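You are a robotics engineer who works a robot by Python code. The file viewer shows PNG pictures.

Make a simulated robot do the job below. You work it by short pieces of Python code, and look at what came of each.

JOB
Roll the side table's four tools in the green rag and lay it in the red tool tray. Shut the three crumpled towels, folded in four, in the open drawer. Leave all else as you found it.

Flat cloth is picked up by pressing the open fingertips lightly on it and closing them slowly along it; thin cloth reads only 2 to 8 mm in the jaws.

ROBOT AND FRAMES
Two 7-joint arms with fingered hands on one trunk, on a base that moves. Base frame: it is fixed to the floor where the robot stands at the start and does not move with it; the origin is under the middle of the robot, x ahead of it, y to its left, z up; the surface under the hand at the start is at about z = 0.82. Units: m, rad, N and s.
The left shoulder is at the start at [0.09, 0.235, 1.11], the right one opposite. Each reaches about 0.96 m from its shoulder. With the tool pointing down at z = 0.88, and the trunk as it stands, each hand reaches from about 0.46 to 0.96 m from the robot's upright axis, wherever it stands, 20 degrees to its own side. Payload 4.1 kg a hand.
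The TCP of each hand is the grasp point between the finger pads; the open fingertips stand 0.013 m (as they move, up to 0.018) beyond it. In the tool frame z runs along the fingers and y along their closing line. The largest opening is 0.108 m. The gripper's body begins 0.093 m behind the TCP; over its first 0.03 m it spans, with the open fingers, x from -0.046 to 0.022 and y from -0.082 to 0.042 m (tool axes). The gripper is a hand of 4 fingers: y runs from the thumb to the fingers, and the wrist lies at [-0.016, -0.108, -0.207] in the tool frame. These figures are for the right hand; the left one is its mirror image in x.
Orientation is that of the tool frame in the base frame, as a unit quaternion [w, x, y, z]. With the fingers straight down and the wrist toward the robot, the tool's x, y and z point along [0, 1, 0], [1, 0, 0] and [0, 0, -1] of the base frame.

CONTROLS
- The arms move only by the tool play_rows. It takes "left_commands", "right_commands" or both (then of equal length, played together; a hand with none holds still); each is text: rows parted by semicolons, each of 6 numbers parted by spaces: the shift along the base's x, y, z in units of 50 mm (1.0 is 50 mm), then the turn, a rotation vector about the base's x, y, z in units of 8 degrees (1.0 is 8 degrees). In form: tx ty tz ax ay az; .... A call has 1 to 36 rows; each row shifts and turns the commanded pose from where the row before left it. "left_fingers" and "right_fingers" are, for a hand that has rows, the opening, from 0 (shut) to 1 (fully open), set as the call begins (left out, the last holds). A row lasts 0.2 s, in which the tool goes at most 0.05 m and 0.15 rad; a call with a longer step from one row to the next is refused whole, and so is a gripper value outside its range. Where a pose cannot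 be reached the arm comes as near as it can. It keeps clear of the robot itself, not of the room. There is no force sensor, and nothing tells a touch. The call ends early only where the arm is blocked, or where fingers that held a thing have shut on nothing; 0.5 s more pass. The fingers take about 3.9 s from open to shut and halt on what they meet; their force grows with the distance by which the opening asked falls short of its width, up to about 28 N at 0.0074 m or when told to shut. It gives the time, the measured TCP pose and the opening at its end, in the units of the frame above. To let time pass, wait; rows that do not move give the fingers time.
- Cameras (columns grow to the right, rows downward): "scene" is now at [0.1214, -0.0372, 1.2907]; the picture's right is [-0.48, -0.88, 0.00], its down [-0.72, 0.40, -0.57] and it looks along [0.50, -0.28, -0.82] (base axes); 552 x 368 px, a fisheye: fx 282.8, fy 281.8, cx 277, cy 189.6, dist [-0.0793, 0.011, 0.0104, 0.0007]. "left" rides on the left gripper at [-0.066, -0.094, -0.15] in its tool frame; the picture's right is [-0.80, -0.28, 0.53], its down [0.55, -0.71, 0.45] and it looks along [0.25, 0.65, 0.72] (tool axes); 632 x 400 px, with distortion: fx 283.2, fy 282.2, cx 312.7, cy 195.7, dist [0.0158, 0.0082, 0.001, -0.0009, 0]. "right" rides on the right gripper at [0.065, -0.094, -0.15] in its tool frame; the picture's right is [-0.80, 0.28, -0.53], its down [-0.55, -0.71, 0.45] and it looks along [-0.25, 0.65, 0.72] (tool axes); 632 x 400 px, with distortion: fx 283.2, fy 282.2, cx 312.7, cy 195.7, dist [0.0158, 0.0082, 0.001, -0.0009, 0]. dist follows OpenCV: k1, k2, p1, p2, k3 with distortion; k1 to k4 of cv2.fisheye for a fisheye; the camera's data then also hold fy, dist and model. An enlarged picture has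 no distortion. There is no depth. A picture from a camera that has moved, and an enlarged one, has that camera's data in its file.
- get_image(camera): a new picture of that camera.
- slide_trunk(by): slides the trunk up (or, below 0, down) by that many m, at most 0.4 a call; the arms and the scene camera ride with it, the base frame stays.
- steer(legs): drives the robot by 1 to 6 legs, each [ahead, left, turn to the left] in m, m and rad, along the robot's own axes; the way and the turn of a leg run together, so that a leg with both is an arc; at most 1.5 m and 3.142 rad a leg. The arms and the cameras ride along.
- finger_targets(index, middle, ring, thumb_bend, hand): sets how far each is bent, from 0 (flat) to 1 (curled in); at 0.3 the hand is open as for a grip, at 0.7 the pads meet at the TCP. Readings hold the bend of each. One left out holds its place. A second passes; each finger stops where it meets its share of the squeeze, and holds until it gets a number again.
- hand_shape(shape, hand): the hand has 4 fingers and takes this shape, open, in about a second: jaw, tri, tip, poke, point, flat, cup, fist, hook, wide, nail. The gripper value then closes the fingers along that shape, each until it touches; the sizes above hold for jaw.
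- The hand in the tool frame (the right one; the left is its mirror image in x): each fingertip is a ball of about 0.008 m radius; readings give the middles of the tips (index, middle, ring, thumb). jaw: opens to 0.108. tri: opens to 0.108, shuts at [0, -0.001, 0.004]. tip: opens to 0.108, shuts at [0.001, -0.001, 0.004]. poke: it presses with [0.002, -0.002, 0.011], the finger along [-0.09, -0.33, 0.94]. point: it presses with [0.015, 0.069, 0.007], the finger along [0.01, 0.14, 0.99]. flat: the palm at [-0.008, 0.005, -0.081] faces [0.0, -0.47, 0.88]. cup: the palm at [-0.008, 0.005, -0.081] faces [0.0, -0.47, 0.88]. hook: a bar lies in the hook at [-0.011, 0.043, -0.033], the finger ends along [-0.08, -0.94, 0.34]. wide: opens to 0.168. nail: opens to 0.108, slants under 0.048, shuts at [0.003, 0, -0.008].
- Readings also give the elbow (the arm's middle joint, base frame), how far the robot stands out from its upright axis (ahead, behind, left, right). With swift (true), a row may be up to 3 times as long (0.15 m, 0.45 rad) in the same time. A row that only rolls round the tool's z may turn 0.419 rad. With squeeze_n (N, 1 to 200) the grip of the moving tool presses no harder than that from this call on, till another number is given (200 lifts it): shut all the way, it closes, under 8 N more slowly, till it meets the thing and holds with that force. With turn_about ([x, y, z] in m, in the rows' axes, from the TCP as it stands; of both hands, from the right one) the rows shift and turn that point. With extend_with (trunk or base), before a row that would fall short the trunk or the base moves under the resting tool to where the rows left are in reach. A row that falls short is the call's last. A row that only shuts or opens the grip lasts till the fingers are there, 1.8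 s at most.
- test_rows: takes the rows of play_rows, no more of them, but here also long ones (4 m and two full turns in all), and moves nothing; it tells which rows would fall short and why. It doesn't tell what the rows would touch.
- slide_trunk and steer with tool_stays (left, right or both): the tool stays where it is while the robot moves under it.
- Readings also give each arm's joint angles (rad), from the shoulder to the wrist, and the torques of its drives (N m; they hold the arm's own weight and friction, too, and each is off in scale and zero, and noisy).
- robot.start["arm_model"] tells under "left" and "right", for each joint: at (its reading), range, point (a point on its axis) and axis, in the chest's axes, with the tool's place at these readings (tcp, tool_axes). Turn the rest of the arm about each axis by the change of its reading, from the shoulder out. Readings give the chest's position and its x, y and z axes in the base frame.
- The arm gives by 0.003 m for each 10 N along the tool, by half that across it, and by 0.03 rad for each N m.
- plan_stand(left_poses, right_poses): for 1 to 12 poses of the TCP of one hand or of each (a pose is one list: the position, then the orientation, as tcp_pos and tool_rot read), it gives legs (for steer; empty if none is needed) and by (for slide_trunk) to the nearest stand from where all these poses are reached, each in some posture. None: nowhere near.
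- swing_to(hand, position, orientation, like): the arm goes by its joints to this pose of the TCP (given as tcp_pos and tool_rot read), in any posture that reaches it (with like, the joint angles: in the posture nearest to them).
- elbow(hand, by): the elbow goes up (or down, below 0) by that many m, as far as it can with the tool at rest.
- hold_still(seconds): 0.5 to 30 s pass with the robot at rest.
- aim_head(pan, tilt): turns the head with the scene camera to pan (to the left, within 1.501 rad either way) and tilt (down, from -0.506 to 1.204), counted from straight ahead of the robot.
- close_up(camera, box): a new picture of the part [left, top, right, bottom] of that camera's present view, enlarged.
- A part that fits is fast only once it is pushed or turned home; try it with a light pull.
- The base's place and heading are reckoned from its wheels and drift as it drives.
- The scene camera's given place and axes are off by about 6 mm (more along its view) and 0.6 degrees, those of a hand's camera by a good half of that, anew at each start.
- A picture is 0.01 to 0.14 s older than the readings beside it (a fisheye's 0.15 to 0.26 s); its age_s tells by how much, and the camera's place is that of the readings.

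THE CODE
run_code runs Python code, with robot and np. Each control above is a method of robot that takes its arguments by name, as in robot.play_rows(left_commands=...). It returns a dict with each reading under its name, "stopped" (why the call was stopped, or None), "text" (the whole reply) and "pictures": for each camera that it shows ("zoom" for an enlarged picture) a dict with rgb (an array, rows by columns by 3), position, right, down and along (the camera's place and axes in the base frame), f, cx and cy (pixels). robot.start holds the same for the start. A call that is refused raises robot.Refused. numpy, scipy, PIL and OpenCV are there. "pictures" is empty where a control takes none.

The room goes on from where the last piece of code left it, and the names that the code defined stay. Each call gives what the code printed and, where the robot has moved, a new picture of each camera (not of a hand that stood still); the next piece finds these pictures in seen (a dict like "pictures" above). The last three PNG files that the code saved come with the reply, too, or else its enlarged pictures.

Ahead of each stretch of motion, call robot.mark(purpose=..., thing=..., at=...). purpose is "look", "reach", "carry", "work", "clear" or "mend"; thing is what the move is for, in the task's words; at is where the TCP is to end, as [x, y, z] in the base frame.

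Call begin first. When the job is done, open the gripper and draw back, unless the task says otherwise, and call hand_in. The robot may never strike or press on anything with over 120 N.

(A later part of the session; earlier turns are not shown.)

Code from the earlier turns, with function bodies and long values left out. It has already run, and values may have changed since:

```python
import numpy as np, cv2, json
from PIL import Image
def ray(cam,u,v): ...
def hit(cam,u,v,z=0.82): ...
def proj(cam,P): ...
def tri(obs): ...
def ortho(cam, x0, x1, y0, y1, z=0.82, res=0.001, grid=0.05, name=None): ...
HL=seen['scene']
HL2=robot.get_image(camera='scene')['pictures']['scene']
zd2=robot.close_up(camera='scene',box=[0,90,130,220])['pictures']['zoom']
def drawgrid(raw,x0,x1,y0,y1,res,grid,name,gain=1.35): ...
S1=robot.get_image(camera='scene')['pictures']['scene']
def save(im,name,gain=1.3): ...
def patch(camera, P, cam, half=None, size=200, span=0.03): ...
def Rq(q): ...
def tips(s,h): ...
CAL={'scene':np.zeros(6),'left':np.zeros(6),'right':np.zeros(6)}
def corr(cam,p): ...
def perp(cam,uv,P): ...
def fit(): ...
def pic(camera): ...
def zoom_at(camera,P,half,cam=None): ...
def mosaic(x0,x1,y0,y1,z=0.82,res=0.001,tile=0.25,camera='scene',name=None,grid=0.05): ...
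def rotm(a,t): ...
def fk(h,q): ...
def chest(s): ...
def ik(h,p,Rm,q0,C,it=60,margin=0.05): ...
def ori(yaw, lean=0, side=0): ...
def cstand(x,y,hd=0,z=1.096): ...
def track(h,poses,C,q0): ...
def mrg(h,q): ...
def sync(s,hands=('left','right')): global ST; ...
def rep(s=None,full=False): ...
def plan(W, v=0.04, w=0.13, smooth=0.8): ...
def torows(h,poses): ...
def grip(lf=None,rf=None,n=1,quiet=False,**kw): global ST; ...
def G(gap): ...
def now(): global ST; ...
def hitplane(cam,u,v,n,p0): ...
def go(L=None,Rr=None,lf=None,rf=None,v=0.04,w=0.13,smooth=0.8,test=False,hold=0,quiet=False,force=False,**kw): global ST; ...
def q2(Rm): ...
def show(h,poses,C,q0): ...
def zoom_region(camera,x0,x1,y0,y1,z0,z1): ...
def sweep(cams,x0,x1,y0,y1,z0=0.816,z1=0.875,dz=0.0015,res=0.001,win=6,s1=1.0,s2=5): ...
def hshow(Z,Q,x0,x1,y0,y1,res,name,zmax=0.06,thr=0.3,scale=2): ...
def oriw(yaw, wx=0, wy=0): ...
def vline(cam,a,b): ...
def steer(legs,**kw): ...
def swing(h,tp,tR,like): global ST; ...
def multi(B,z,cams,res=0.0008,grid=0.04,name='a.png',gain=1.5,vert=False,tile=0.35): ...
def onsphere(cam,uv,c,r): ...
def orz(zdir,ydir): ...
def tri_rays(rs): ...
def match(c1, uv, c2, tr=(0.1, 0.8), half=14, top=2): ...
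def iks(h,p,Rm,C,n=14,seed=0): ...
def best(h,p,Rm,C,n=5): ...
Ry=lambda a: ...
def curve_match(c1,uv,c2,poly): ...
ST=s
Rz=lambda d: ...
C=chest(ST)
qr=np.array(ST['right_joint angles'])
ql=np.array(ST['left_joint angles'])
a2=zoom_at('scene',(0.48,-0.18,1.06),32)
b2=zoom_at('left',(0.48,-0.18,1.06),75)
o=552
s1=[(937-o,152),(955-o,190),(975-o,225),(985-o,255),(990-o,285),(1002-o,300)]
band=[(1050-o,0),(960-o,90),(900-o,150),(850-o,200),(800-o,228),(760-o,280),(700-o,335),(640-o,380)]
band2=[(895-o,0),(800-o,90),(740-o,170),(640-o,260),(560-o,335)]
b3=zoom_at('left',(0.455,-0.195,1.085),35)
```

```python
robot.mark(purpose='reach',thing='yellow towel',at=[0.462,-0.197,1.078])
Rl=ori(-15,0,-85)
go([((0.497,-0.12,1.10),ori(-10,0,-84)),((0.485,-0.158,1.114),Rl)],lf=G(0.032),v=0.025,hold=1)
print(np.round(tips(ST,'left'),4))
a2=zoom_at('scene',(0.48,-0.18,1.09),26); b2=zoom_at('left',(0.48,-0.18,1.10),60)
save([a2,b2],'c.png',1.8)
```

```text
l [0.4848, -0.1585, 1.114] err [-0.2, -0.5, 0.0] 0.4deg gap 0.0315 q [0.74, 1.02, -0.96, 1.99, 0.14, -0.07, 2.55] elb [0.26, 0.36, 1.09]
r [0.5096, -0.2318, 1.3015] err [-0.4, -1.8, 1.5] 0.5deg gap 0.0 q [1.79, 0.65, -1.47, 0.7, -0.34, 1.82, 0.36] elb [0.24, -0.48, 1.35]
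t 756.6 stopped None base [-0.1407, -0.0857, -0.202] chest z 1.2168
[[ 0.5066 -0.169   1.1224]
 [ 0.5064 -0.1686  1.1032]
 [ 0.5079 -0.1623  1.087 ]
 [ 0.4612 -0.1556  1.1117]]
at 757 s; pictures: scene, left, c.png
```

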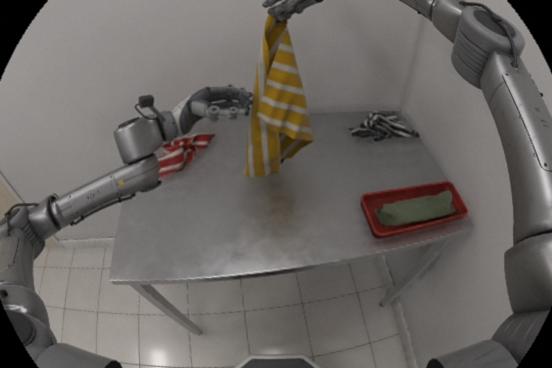

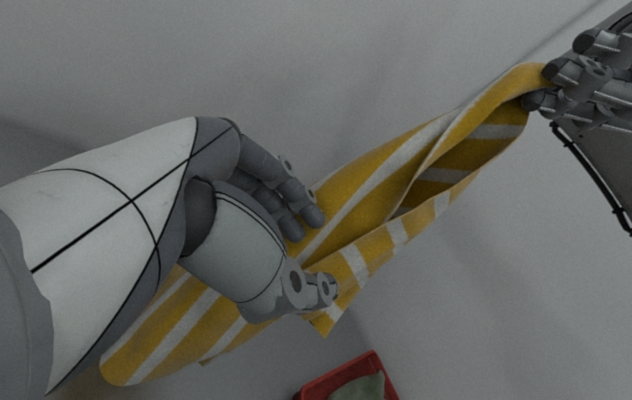

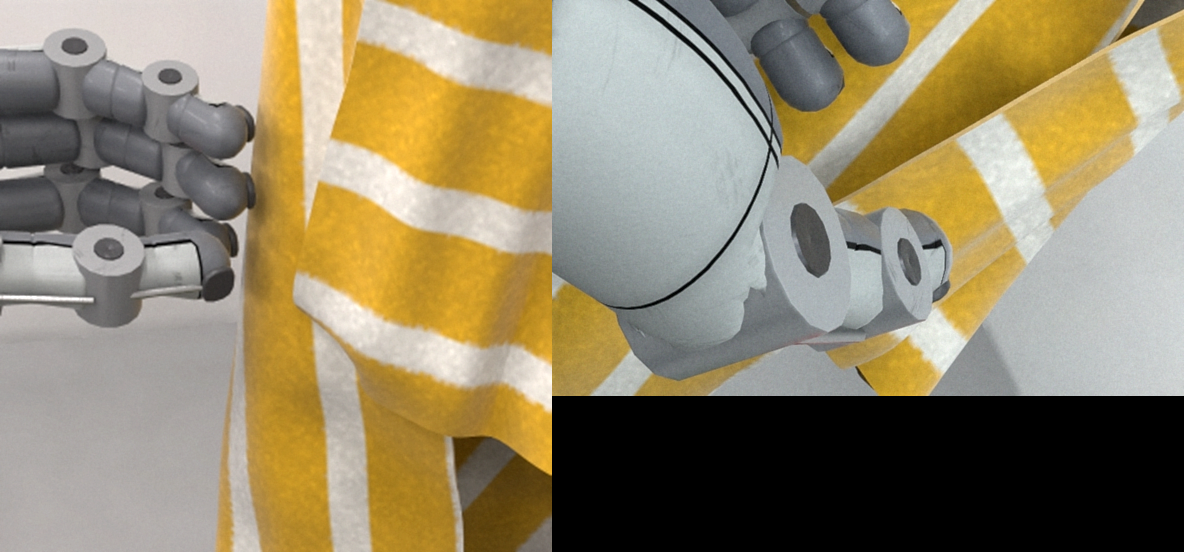

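```python
go([((0.463,-0.198,1.114),Rl)],v=0.015,quiet=True)
a2=zoom_at('scene',(0.48,-0.19,1.09),26); b2=zoom_at('left',(0.47,-0.2,1.11),70)
save([a2,b2],'c.png',1.8)
```

```text
at 758 s; pictures: scene, left, c.png
```

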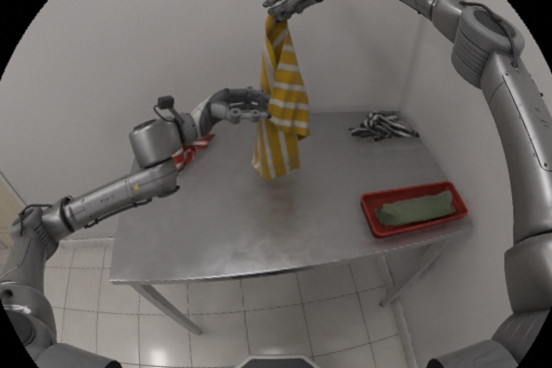

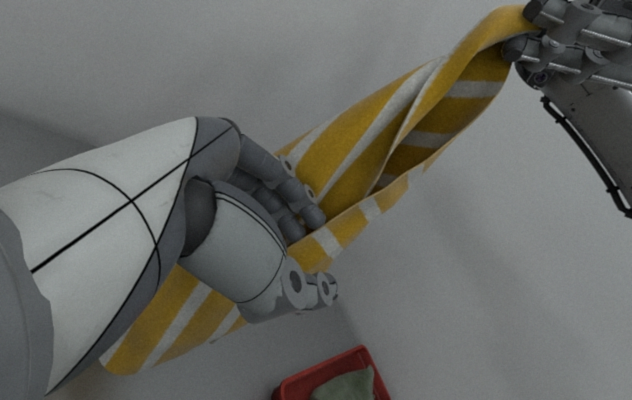

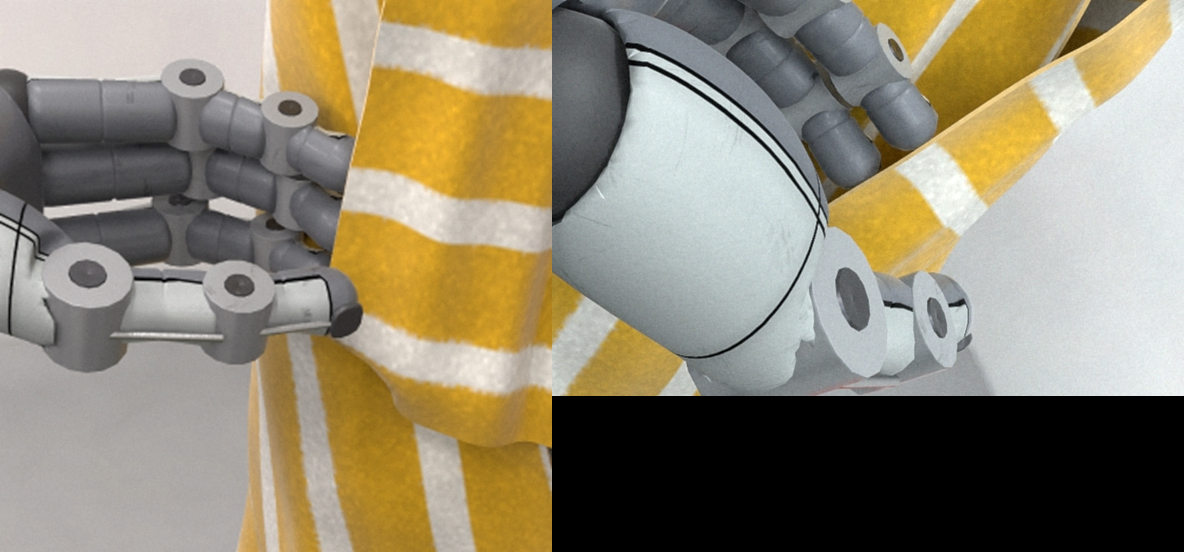

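```python
print('e2 low',tri([(a2,341,208),(b2,895-552,166)]),'e2 up',tri([(a2,348,168),(b2,938-552,142)]))
go([((0.460,-0.205,1.10),Rl),((0.459,-0.205,1.078),Rl)],v=0.012,quiet=True)
a2=zoom_at('scene',(0.48,-0.19,1.07),26); b2=zoom_at('left',(0.46,-0.205,1.078),70)
save([a2,b2],'c.png',1.8)
```

```text
e2 low (array([ 0.47516009, -0.20540833,  1.11703612]), [0.0004, 0.0004]) e2 up (array([ 0.47430653, -0.20737825,  1.12911454]), [0.0005, 0.0005])
at 763 s; pictures: scene, left, c.png
```

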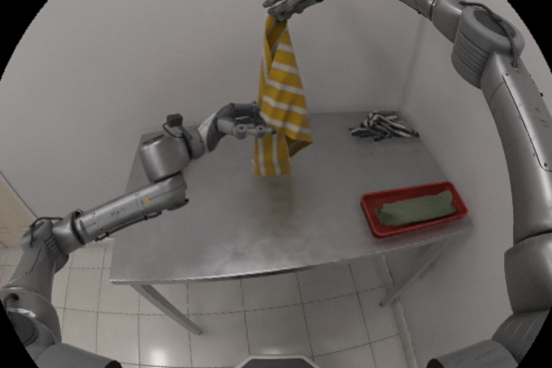

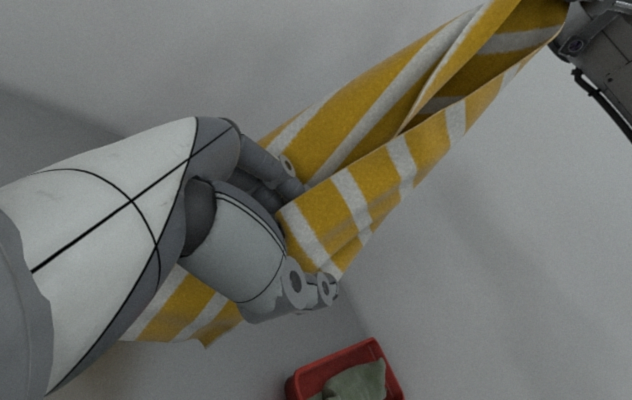

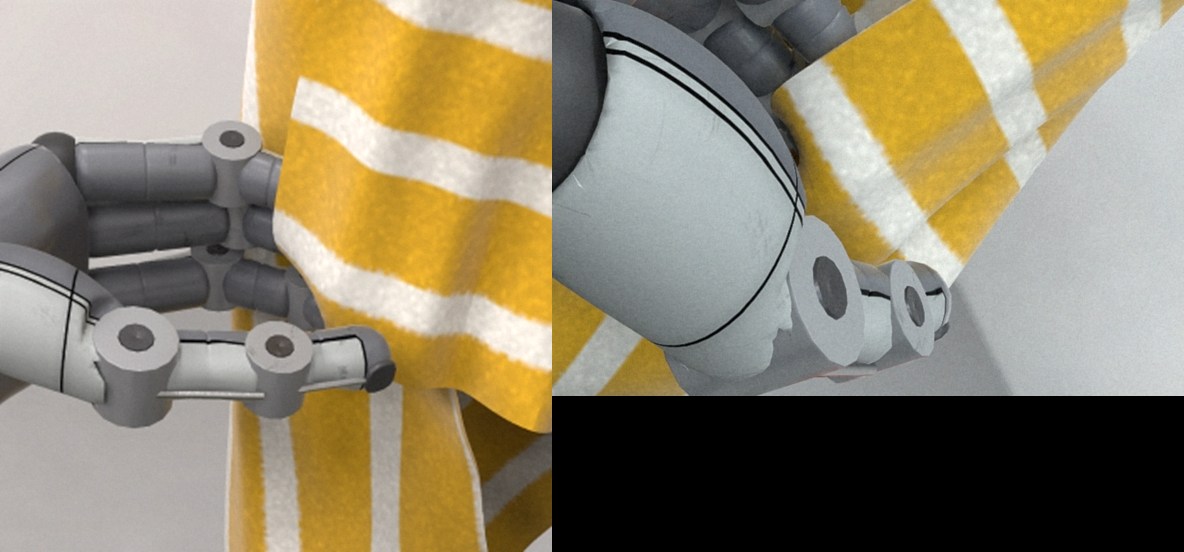

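```python
go([((0.461,-0.202,1.076),Rl)],lf=0,v=0.012,hold=7,squeeze_n=15,quiet=True)
rep(full=True)
a2=zoom_at('scene',(0.48,-0.19,1.07),26); b2=zoom_at('left',(0.46,-0.205,1.078),70)
save([a2,b2],'c.png',1.8)
```

```text
l [0.4605, -0.202, 1.0765] err [-0.5, 0.0, 0.5] 0.4deg gap 0.0 q [0.68, 0.87, -0.96, 1.99, 0.08, -0.17, 2.48] elb [0.26, 0.33, 1.04]
   tips [[-0.0101, 0.0052, 0.0055], [0.0113, 0.0038, 0.0055], [0.0268, 0.0005, 0.0001], [-0.0008, -0.006, 0.0039]] bend [0.68, 0.71, 0.72, 0.7] tq [20.27, 7.55, 7.65, 6.92, -0.58, 0.63, -0.07]
r [0.5097, -0.232, 1.3013] err [-0.3, -2.0, 1.3] 0.5deg gap 0.0 q [1.79, 0.65, -1.47, 0.7, -0.34, 1.82, 0.36] elb [0.24, -0.48, 1.35]
   tips [[0.0112, 0.0022, 0.0036], [-0.0091, 0.0003, 0.0043], [-0.0269, 0.0003, -0.0002], [0.001, -0.0063, 0.0041]] bend [0.7, 0.72, 0.72, 0.7] tq [25.91, 8.59, 6.59, -2.04, 1.46, 0.04, 0.04]
t 769.1 stopped None base [-0.1407, -0.0857, -0.202] chest z 1.2168
at 769 s; pictures: scene, left, c.png
```

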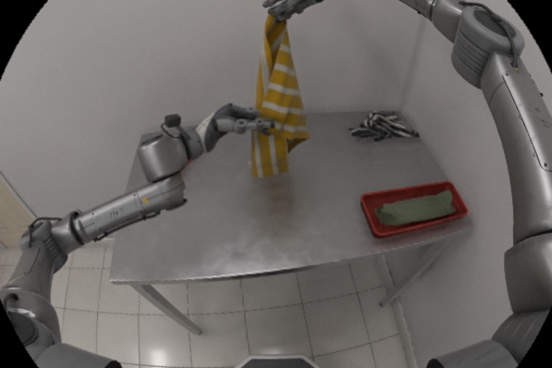

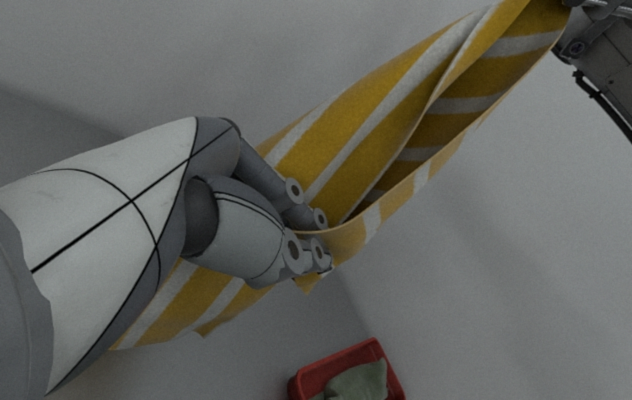

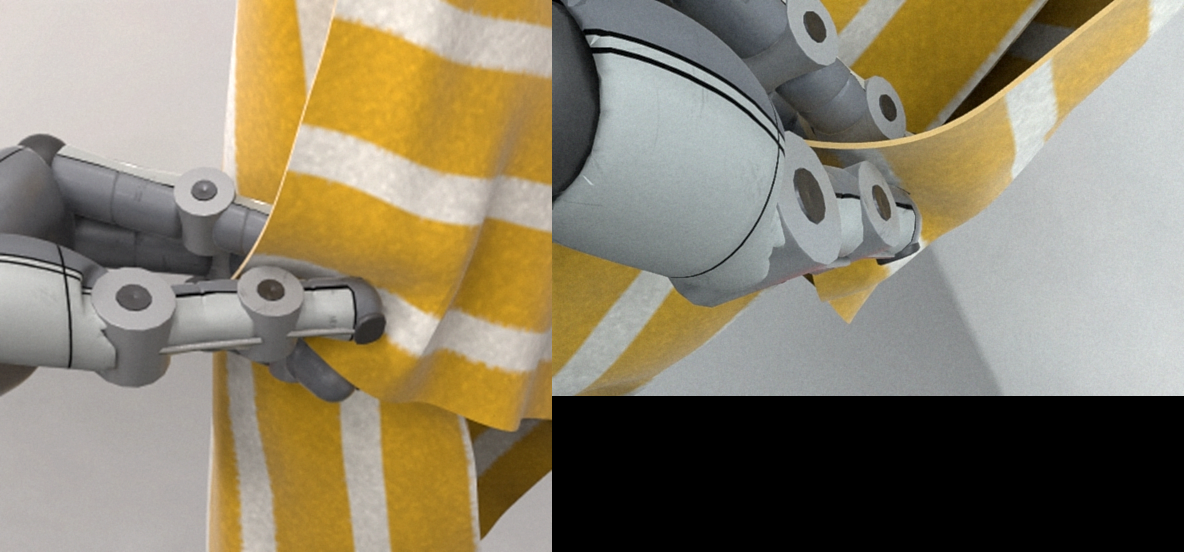

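```python
cr=pic('right')
d1=corr(robot.close_up(camera='right',box=[230,0,400,140])['pictures']['zoom'],CAL['right'])
d2=corr(robot.close_up(camera='right',box=[150,250,350,400])['pictures']['zoom'],CAL['right'])
d3=corr(robot.close_up(camera='right',box=[0,270,150,400])['pictures']['zoom'],CAL['right'])
d4=corr(robot.close_up(camera='right',box=[70,0,250,130])['pictures']['zoom'],CAL['right'])
save([d1,d4],'a.png',1.6); save([d2,d3],'b.png',1.6)
print(d1['rgb'].shape,d2['rgb'].shape,d3['rgb'].shape,d4['rgb'].shape)
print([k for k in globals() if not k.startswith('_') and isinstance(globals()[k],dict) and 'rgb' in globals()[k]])
```

```text
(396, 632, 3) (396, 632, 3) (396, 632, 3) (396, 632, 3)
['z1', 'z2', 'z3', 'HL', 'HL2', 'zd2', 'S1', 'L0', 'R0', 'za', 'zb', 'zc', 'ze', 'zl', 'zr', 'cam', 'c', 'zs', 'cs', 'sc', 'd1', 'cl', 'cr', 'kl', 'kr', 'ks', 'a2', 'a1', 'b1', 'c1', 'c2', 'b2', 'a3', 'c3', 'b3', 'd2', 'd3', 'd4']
at 769 s; pictures: a.png, b.png
```

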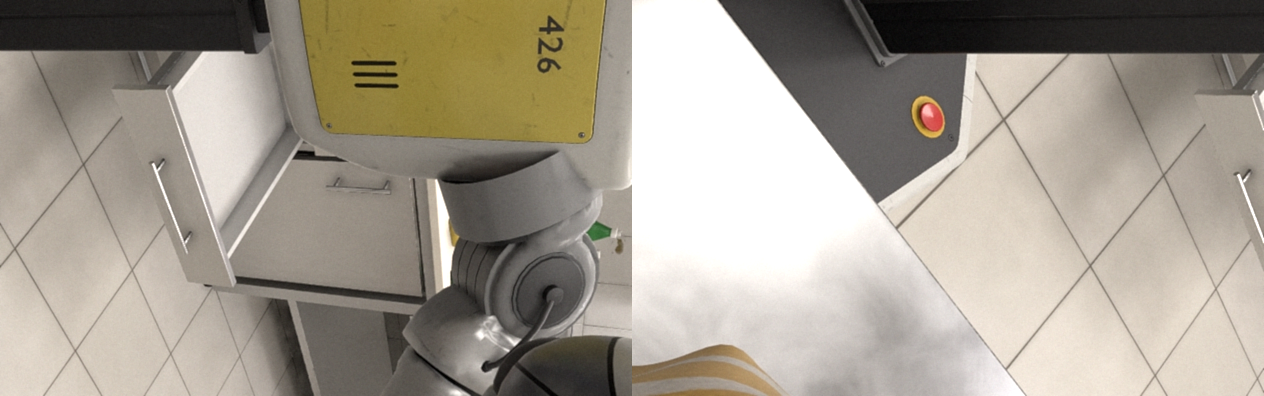

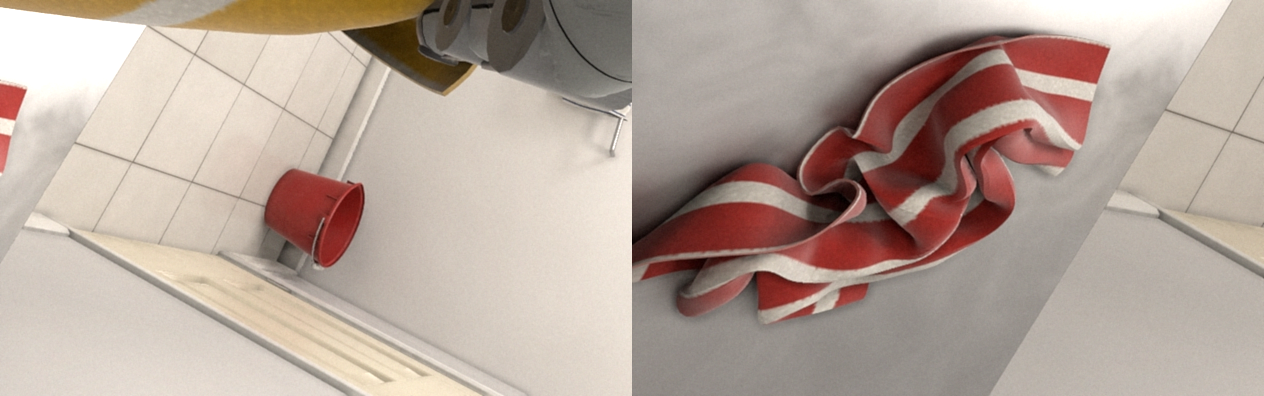

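```python
robot.mark(purpose='work',thing='yellow towel',at=[0.48,-0.05,1.24])
Rr=[((0.52,-0.25,1.30),ori(120,5,-45)),((0.52,-0.27,1.29),ori(75,18,-25)),((0.50,-0.285,1.27),ori(38,26,-8)),((0.48,-0.29,1.24),ori(14,28))]
L=[((0.45,-0.16,1.09),ori(-15,0,-80)),((0.46,-0.11,1.125),ori(-15,5,-65)),((0.47,-0.07,1.18),ori(-14,15,-35)),((0.48,-0.05,1.24),ori(-14,28))]
C=chest(ST)
show('left',L,C,np.array(ST['left_joint angles'])); show('right',Rr,C,np.array(ST['right_joint angles']))
go(L,Rr,v=0.03,w=0.12,hold=3)
a1=zoom_at('scene',(0.49,-0.17,1.1),110)
save(a1,'c.png',1.5)
```

```text
l [ 0.45 -0.16  1.09] err 0.000 [ 0.72  1.04 -0.99  2.09  0.16 -0.17  2.46] elb [0.25 0.37 1.08]
l [ 0.46 -0.11  1.12] err 0.000 [ 0.98  1.31 -1.19  2.18  0.3  -0.19  2.35] elb [0.25 0.41 1.2 ]
l [ 0.47 -0.07  1.18] err 0.000 [ 1.59  1.48 -1.6   2.36  0.59 -0.57  2.  ] elb [0.23 0.41 1.34]
l [ 0.48 -0.05  1.24] err 0.000 [ 1.92  1.33 -1.68  2.45  0.68 -1.26  1.78] elb [0.26 0.35 1.41]
r [ 0.52 -0.25  1.3 ] err 0.000 [ 1.75  0.95 -1.47  1.24 -0.35  1.08  1.04] elb [ 0.17 -0.57  1.36]
r [ 0.52 -0.27  1.29] err 0.000 [ 1.93  1.09 -1.73  1.49 -0.44  0.59  1.87] elb [ 0.13 -0.59  1.41]
r [ 0.5  -0.28  1.27] err 0.000 [ 2.26  1.13 -2.21  1.78 -0.49  0.1   2.56] elb [ 0.07 -0.57  1.48]
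r [ 0.48 -0.29  1.24] err 0.000 [ 2.15  1.19 -2.06  2.19  0.49 -0.62  1.82] elb [ 0.07 -0.6   1.46]
l [0.4794, -0.0501, 1.2399] err [-0.6, -0.1, -0.1] 0.4deg gap 0.0 q [2.12, 1.33, -1.92, 2.46, 0.65, -1.17, 1.87] elb [0.24, 0.34, 1.44]
r [0.4784, -0.2918, 1.2409] err [-1.6, -1.8, 0.9] 0.4deg gap 0.0 q [2.5, 1.03, -2.55, 2.1, 0.01, -0.39, 2.47] elb [0.05, -0.53, 1.54]
t 775.5 stopped None base [-0.1407, -0.0857, -0.202] chest z 1.216
at 775 s; pictures: scene, right, left, c.png
```

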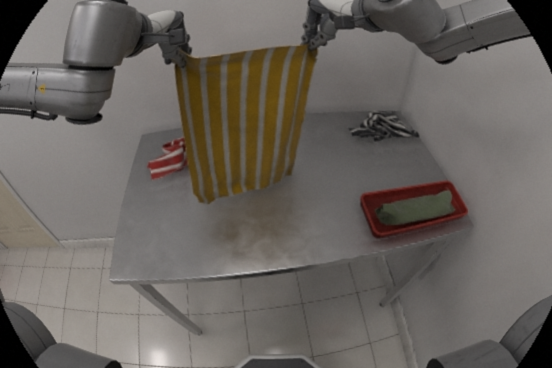

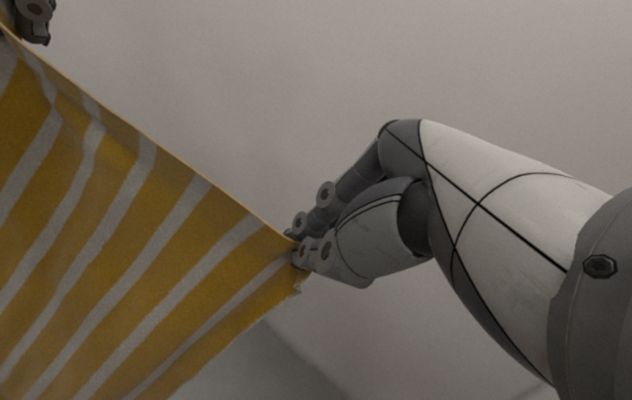

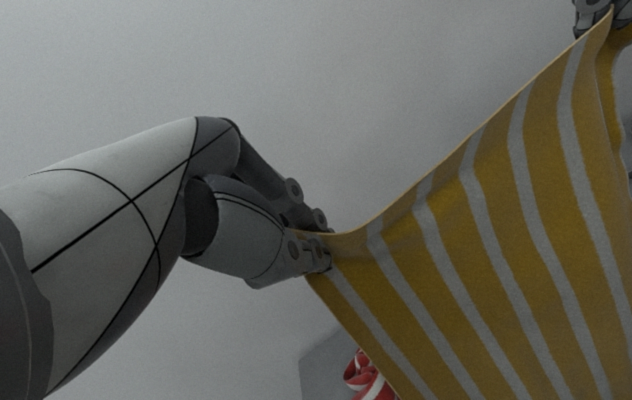

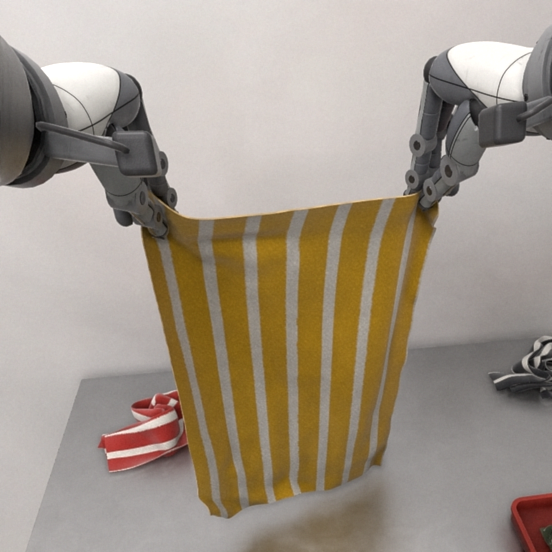

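```python
nx=np.array([1.,0,0])
for x in (0.48,0.495,0.51):
    print(x,[np.round(hitplane(a1,u,v,nx,np.array([x,0,0])),3) for u,v in [(200,498),(228,518),(295,494),(382,463)]])
l1=zoom_at('scene',(0.48,-0.05,1.23),22); r1=zoom_at('scene',(0.48,-0.29,1.23),22)
bt=zoom_at('scene',(0.49,-0.17,0.88),60)
save([l1,r1],'c.png',1.7); save(bt,'d.png',1.6)
cl=pic('left'); cr=pic('right')
print(proj(cl,(0.49,-0.17,0.87)),proj(cr,(0.49,-0.17,0.87)))
```

```text
0.48 [array([ 0.48 , -0.003,  0.878]), array([ 0.48 , -0.031,  0.824]), array([ 0.48 , -0.133,  0.853]), array([ 0.48 , -0.263,  0.889])]
0.495 [array([0.495, 0.001, 0.861]), array([ 0.495, -0.029,  0.806]), array([ 0.495, -0.134,  0.836]), array([ 0.495, -0.267,  0.873])]
0.51 [array([0.51 , 0.004, 0.844]), array([ 0.51 , -0.026,  0.788]), array([ 0.51 , -0.134,  0.818]), array([ 0.51 , -0.272,  0.856])]
[[608.2774555  407.95927533]] [[ 14.18373012 411.75804114]]
at 780 s; pictures: c.png, d.png
```

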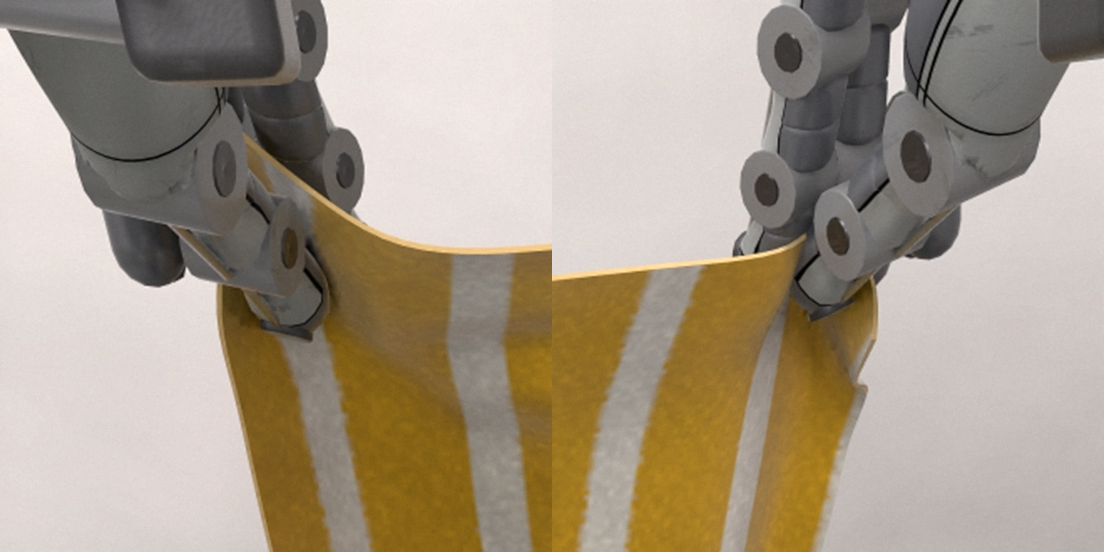

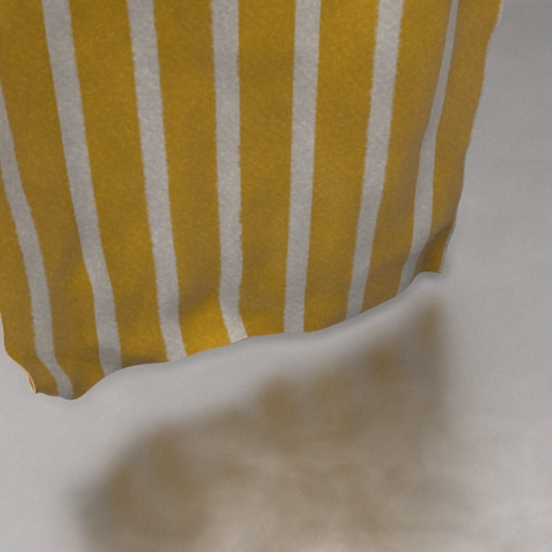

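```python
robot.mark(purpose='work',thing='yellow towel',at=[0.68,-0.17,0.99])
P=[(0.46,1.215),(0.46,1.19),(0.478,1.168),(0.527,1.128),(0.60,1.06),(0.68,0.99)]
yl,yr=-0.047,-0.293
L=[((x,yl,z),ori(-14,28)) for x,z in P]
Rr=[((x+0.008*min(1,i/3),yr,z+0.010),ori(14,28)) for i,(x,z) in enumerate(P)]
go(L,Rr,v=0.025,hold=1)
m=mosaic(0.38,0.78,-0.38,0.04,z=0.823,res=0.0007,camera='scene',name='c.png',grid=0.02)
```

```text
l [0.6791, -0.0469, 0.9897] err [-0.9, 0.1, -0.3] 0.3deg gap 0.0 q [1.62, 0.98, -2.12, 1.71, 0.02, -0.78, 2.24] elb [0.34, 0.26, 1.3]
r [0.6867, -0.294, 1.0008] err [-1.3, -1.0, 0.8] 0.4deg gap 0.0 q [1.58, 0.69, -1.97, 1.28, -0.12, -0.31, 2.2] elb [0.23, -0.52, 1.26]
t 784.8 stopped None base [-0.1407, -0.0857, -0.202] chest z 1.2167
at 785 s; pictures: scene, right, left, c.png
```

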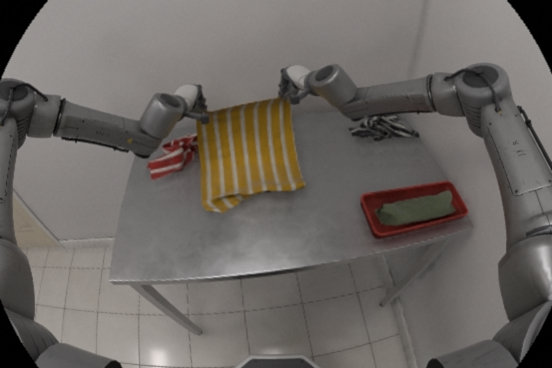

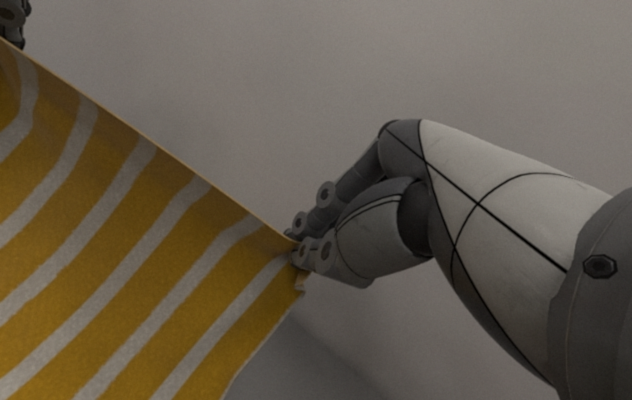

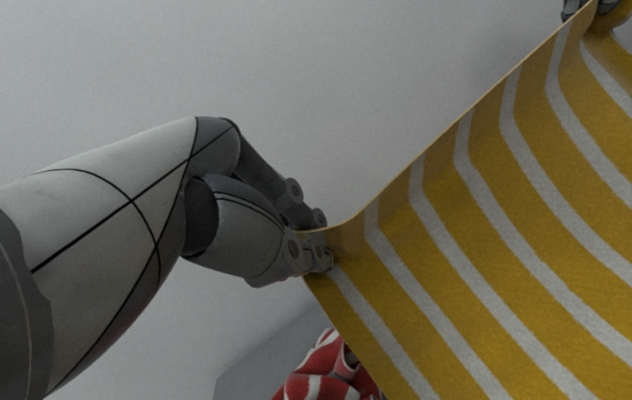

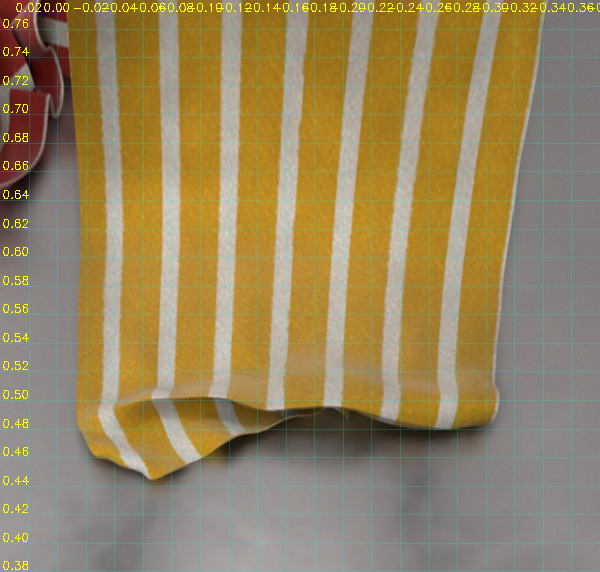

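```python
bt=zoom_at('scene',(0.49,-0.11,0.83),32); bt2=zoom_at('scene',(0.49,-0.24,0.83),32)
save([bt,bt2],'d.png',1.5)
```

```text
at 789 s; pictures: d.png
```

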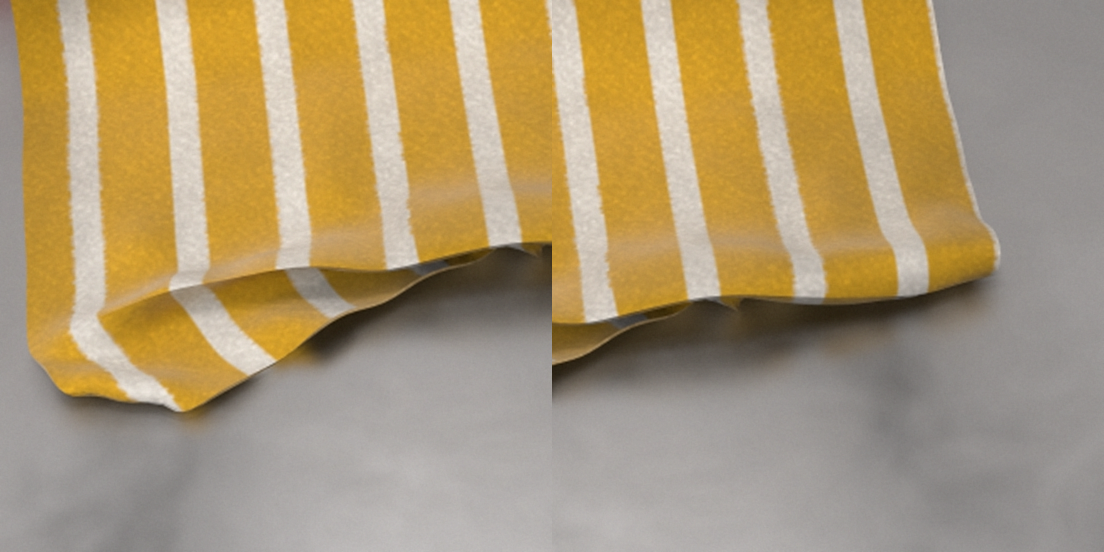

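```python
robot.mark(purpose='mend',thing='yellow towel',at=[0.45,-0.19,1.215])
yl,yr=-0.067,-0.313
P=[(0.62,1.07),(0.54,1.17),(0.48,1.22),(0.45,1.225)]
L=[((x,yl,z),ori(-14,28)) for x,z in P]
Rr=[((x,yr,z+0.016),ori(14,28)) for i,(x,z) in enumerate(P)]
go(L,Rr,v=0.03,hold=4)
bt=zoom_at('scene',(0.46,-0.19,0.9),70)
save(bt,'d.png',1.6)
cl=pic('left'); cr=pic('right')
print(proj(cl,(0.45,-0.3,0.87)),proj(cr,(0.45,-0.08,0.87)))
```

```text
l [0.4494, -0.0673, 1.2248] err [-0.6, -0.3, -0.2] 0.4deg gap 0.0 q [2.46, 1.18, -2.35, 2.52, 0.55, -1.07, 2.17] elb [0.2, 0.29, 1.52]
r [0.4484, -0.3148, 1.2415] err [-1.6, -1.8, 0.5] 0.4deg gap 0.0 q [2.29, 1.27, -2.22, 2.27, 0.4, -0.56, 1.9] elb [0.03, -0.61, 1.47]
t 793.7 stopped None base [-0.1407, -0.0857, -0.202] chest z 1.2158
[[711.12372583 343.02653897]] [[-93.93430361 357.68787886]]
at 794 s; pictures: scene, right, left, d.png
```

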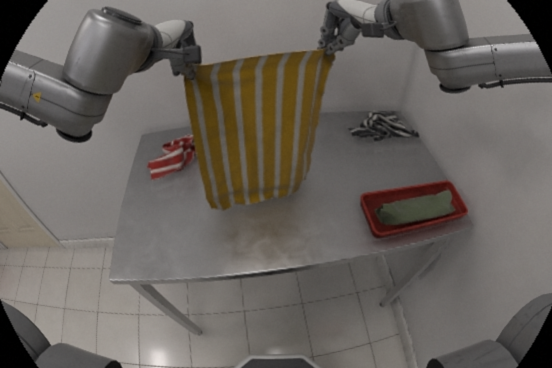

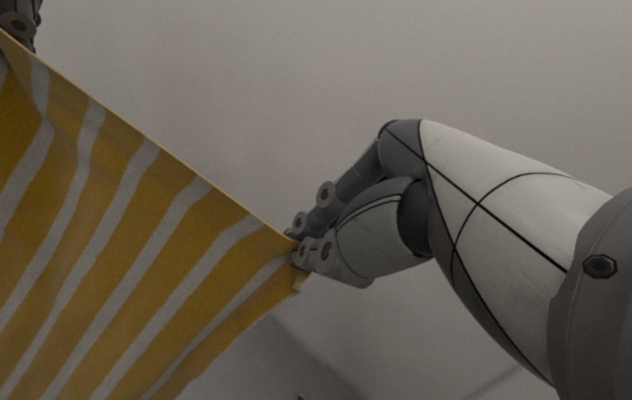

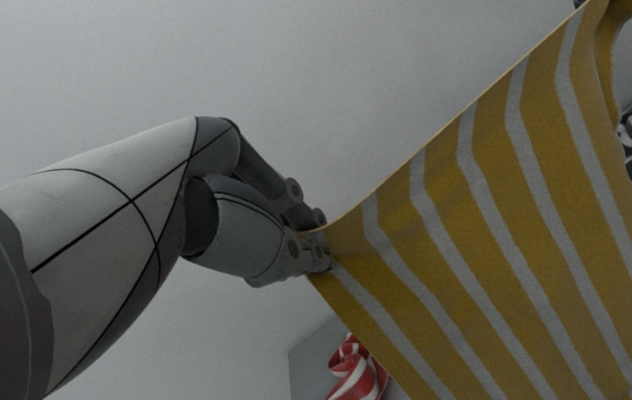

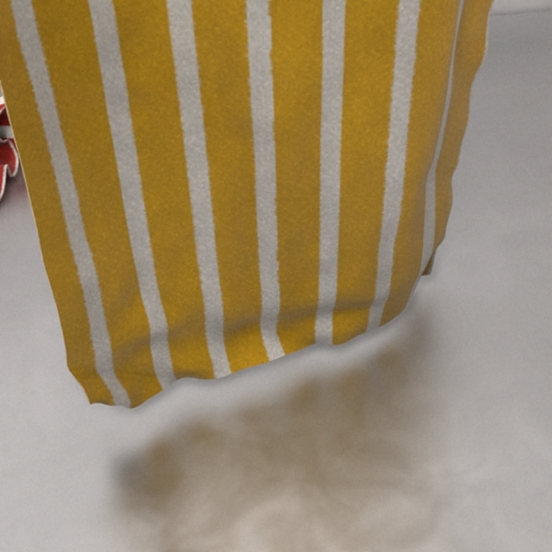

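```python
for n in ['HL','HL2','zd2','S1']:
    c_=globals()[n]; print(n,np.round(c_['position'],2),np.round(c_['along'],2),c_['rgb'].shape)
save([HL,HL2],'a.png',1.3); save([zd2,S1],'b.png',1.3); save(cr,'c.png',1.3)
```

```text
HL [0.09 0.09 1.33] [ 0.32  0.82 -0.48] (368, 552, 3)
HL2 [0.06 0.08 1.3 ] [ 0.05  0.7  -0.72] (368, 552, 3)
zd2 [0.06 0.08 1.3 ] [ 0.05  0.7  -0.72] (552, 552, 3)
S1 [ 0.13 -0.03  1.3 ] [ 0.58 -0.21 -0.79] (368, 552, 3)
at 794 s; pictures: a.png, b.png, c.png
```

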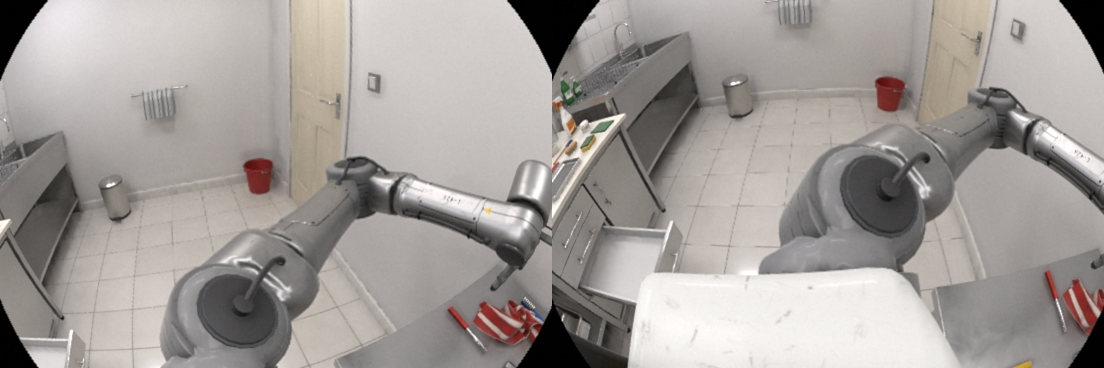

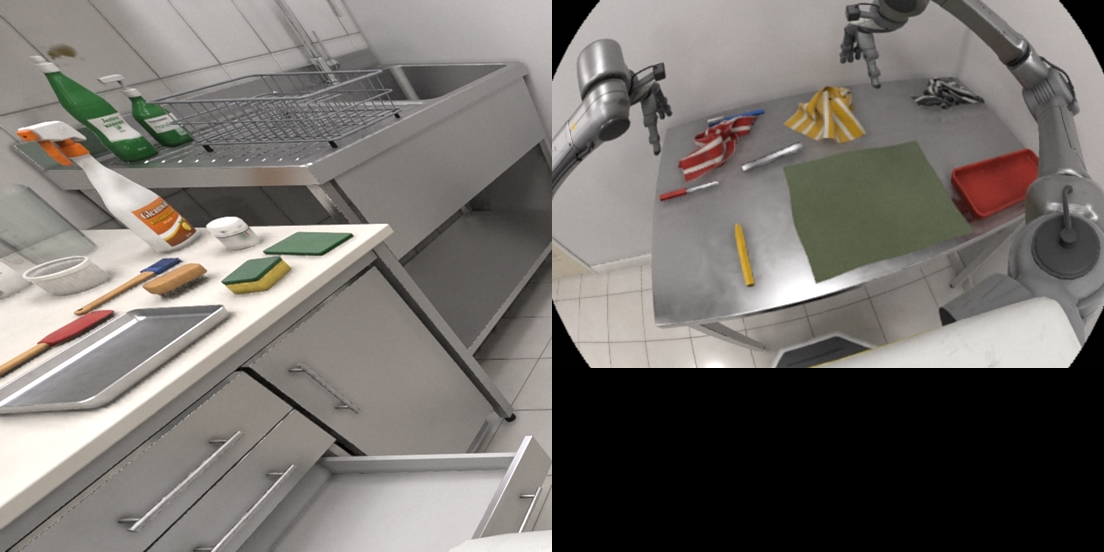

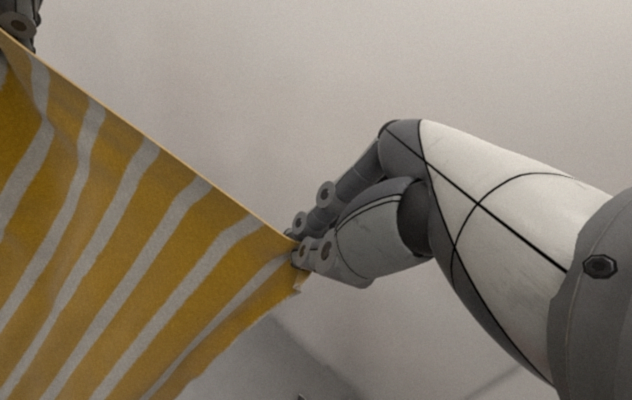

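```python
robot.mark(purpose='look',thing='floor behind the robot',at=[0.45,-0.19,1.225])
s=robot.aim_head(pan=-1.5,tilt=0.95); ST=s
HR=pic('scene')
print(np.round(HR['position'],2),np.round(HR['along'],2))
im=Image.fromarray(np.clip(HR['rgb']*1.4,0,255).astype(np.uint8)).resize((1104,736))
from PIL import ImageDraw
d=ImageDraw.Draw(im)
for x in np.arange(-1.1,-0.29,0.1):
    for y in np.arange(-0.8,0.11,0.1):
        u,v=proj(HR,(x,y,0))[0]; d.ellipse([2*u-2,2*v-2,2*u+2,2*v+2],fill=(255,0,0) if abs(x+0.7)>0.01 else (0,0,255))
im.save('a.png')
```

```text
[-0.1  -0.18  1.41] [-0.08 -0.57 -0.82]
at 796 s; pictures: scene, a.png
```

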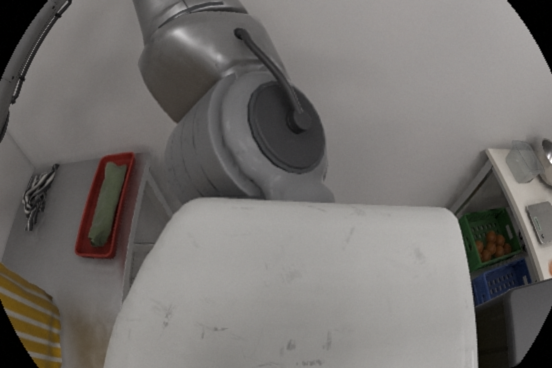

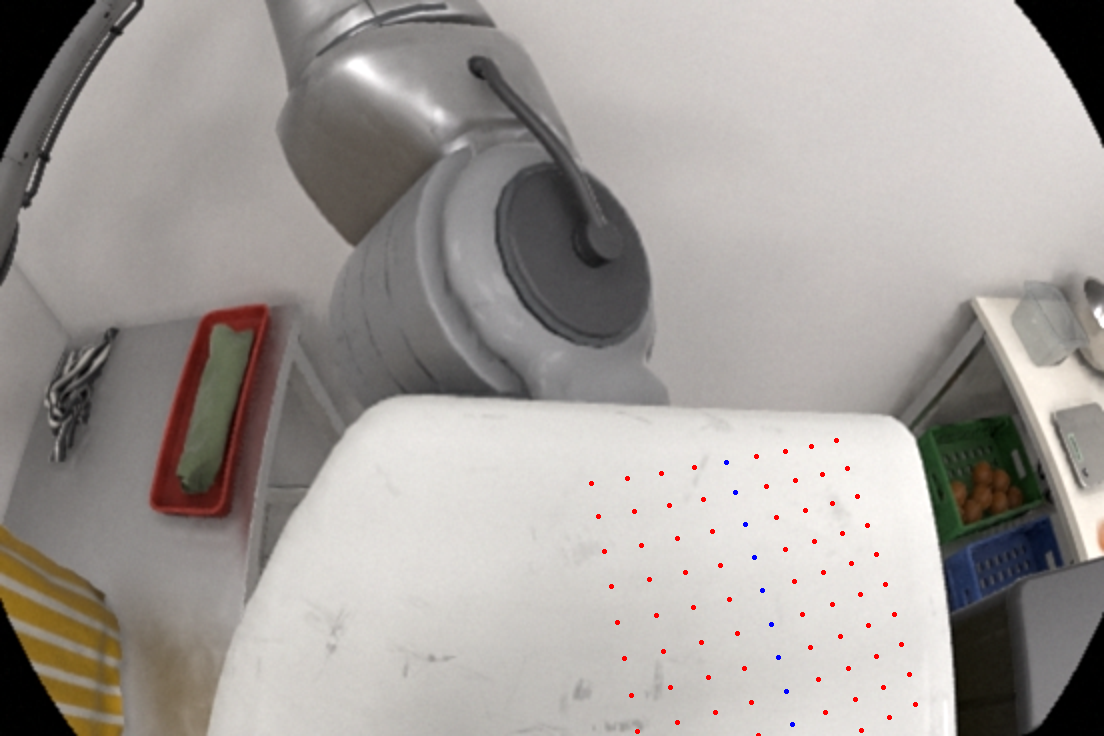

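```python
print(hit(HR,975/2,300/2,0.9),hit(HR,1075/2,560/2,0.9))
s=robot.aim_head(pan=0,tilt=0.75); ST=s
robot.mark(purpose='mend',thing='yellow towel',at=[0.19,0.01,1.225])
steer([[-0.246,-0.045,0.16]])
rep()
m=mosaic(0.1,0.9,-0.9,0.35,z=0.82,res=0.0014,camera='scene',name='c.png',grid=0.05)
```

```text
[-0.88985336 -0.59610723  0.9       ] [-0.82194784 -0.12936504  0.9       ]
l [0.1915, 0.0152, 1.2246] err [0.0, 0.0, 0.0] 0.0deg gap 0.0 q [2.46, 1.18, -2.35, 2.52, 0.55, -1.07, 2.17] elb [-0.11, 0.33, 1.52]
r [0.2315, -0.2298, 1.2416] err [0.0, 0.0, 0.0] 0.0deg gap 0.0 q [2.29, 1.27, -2.22, 2.27, 0.4, -0.56, 1.9] elb [-0.13, -0.59, 1.48]
t 804.2 stopped None base [-0.3892, -0.0982, -0.04] chest z 1.2158
l [0.1915, 0.0152, 1.2246] err [0.0, 0.0, 0.0] 0.0deg gap 0.0 q [2.46, 1.18, -2.35, 2.52, 0.55, -1.07, 2.17] elb [-0.11, 0.33, 1.52]
r [0.2315, -0.2298, 1.2416] err [0.0, 0.0, 0.0] 0.0deg gap 0.0 q [2.29, 1.27, -2.22, 2.27, 0.4, -0.56, 1.9] elb [-0.13, -0.59, 1.48]
t 804.2 stopped None base [-0.3892, -0.0982, -0.04] chest z 1.2158
at 805 s; pictures: scene, right, left, c.png
```

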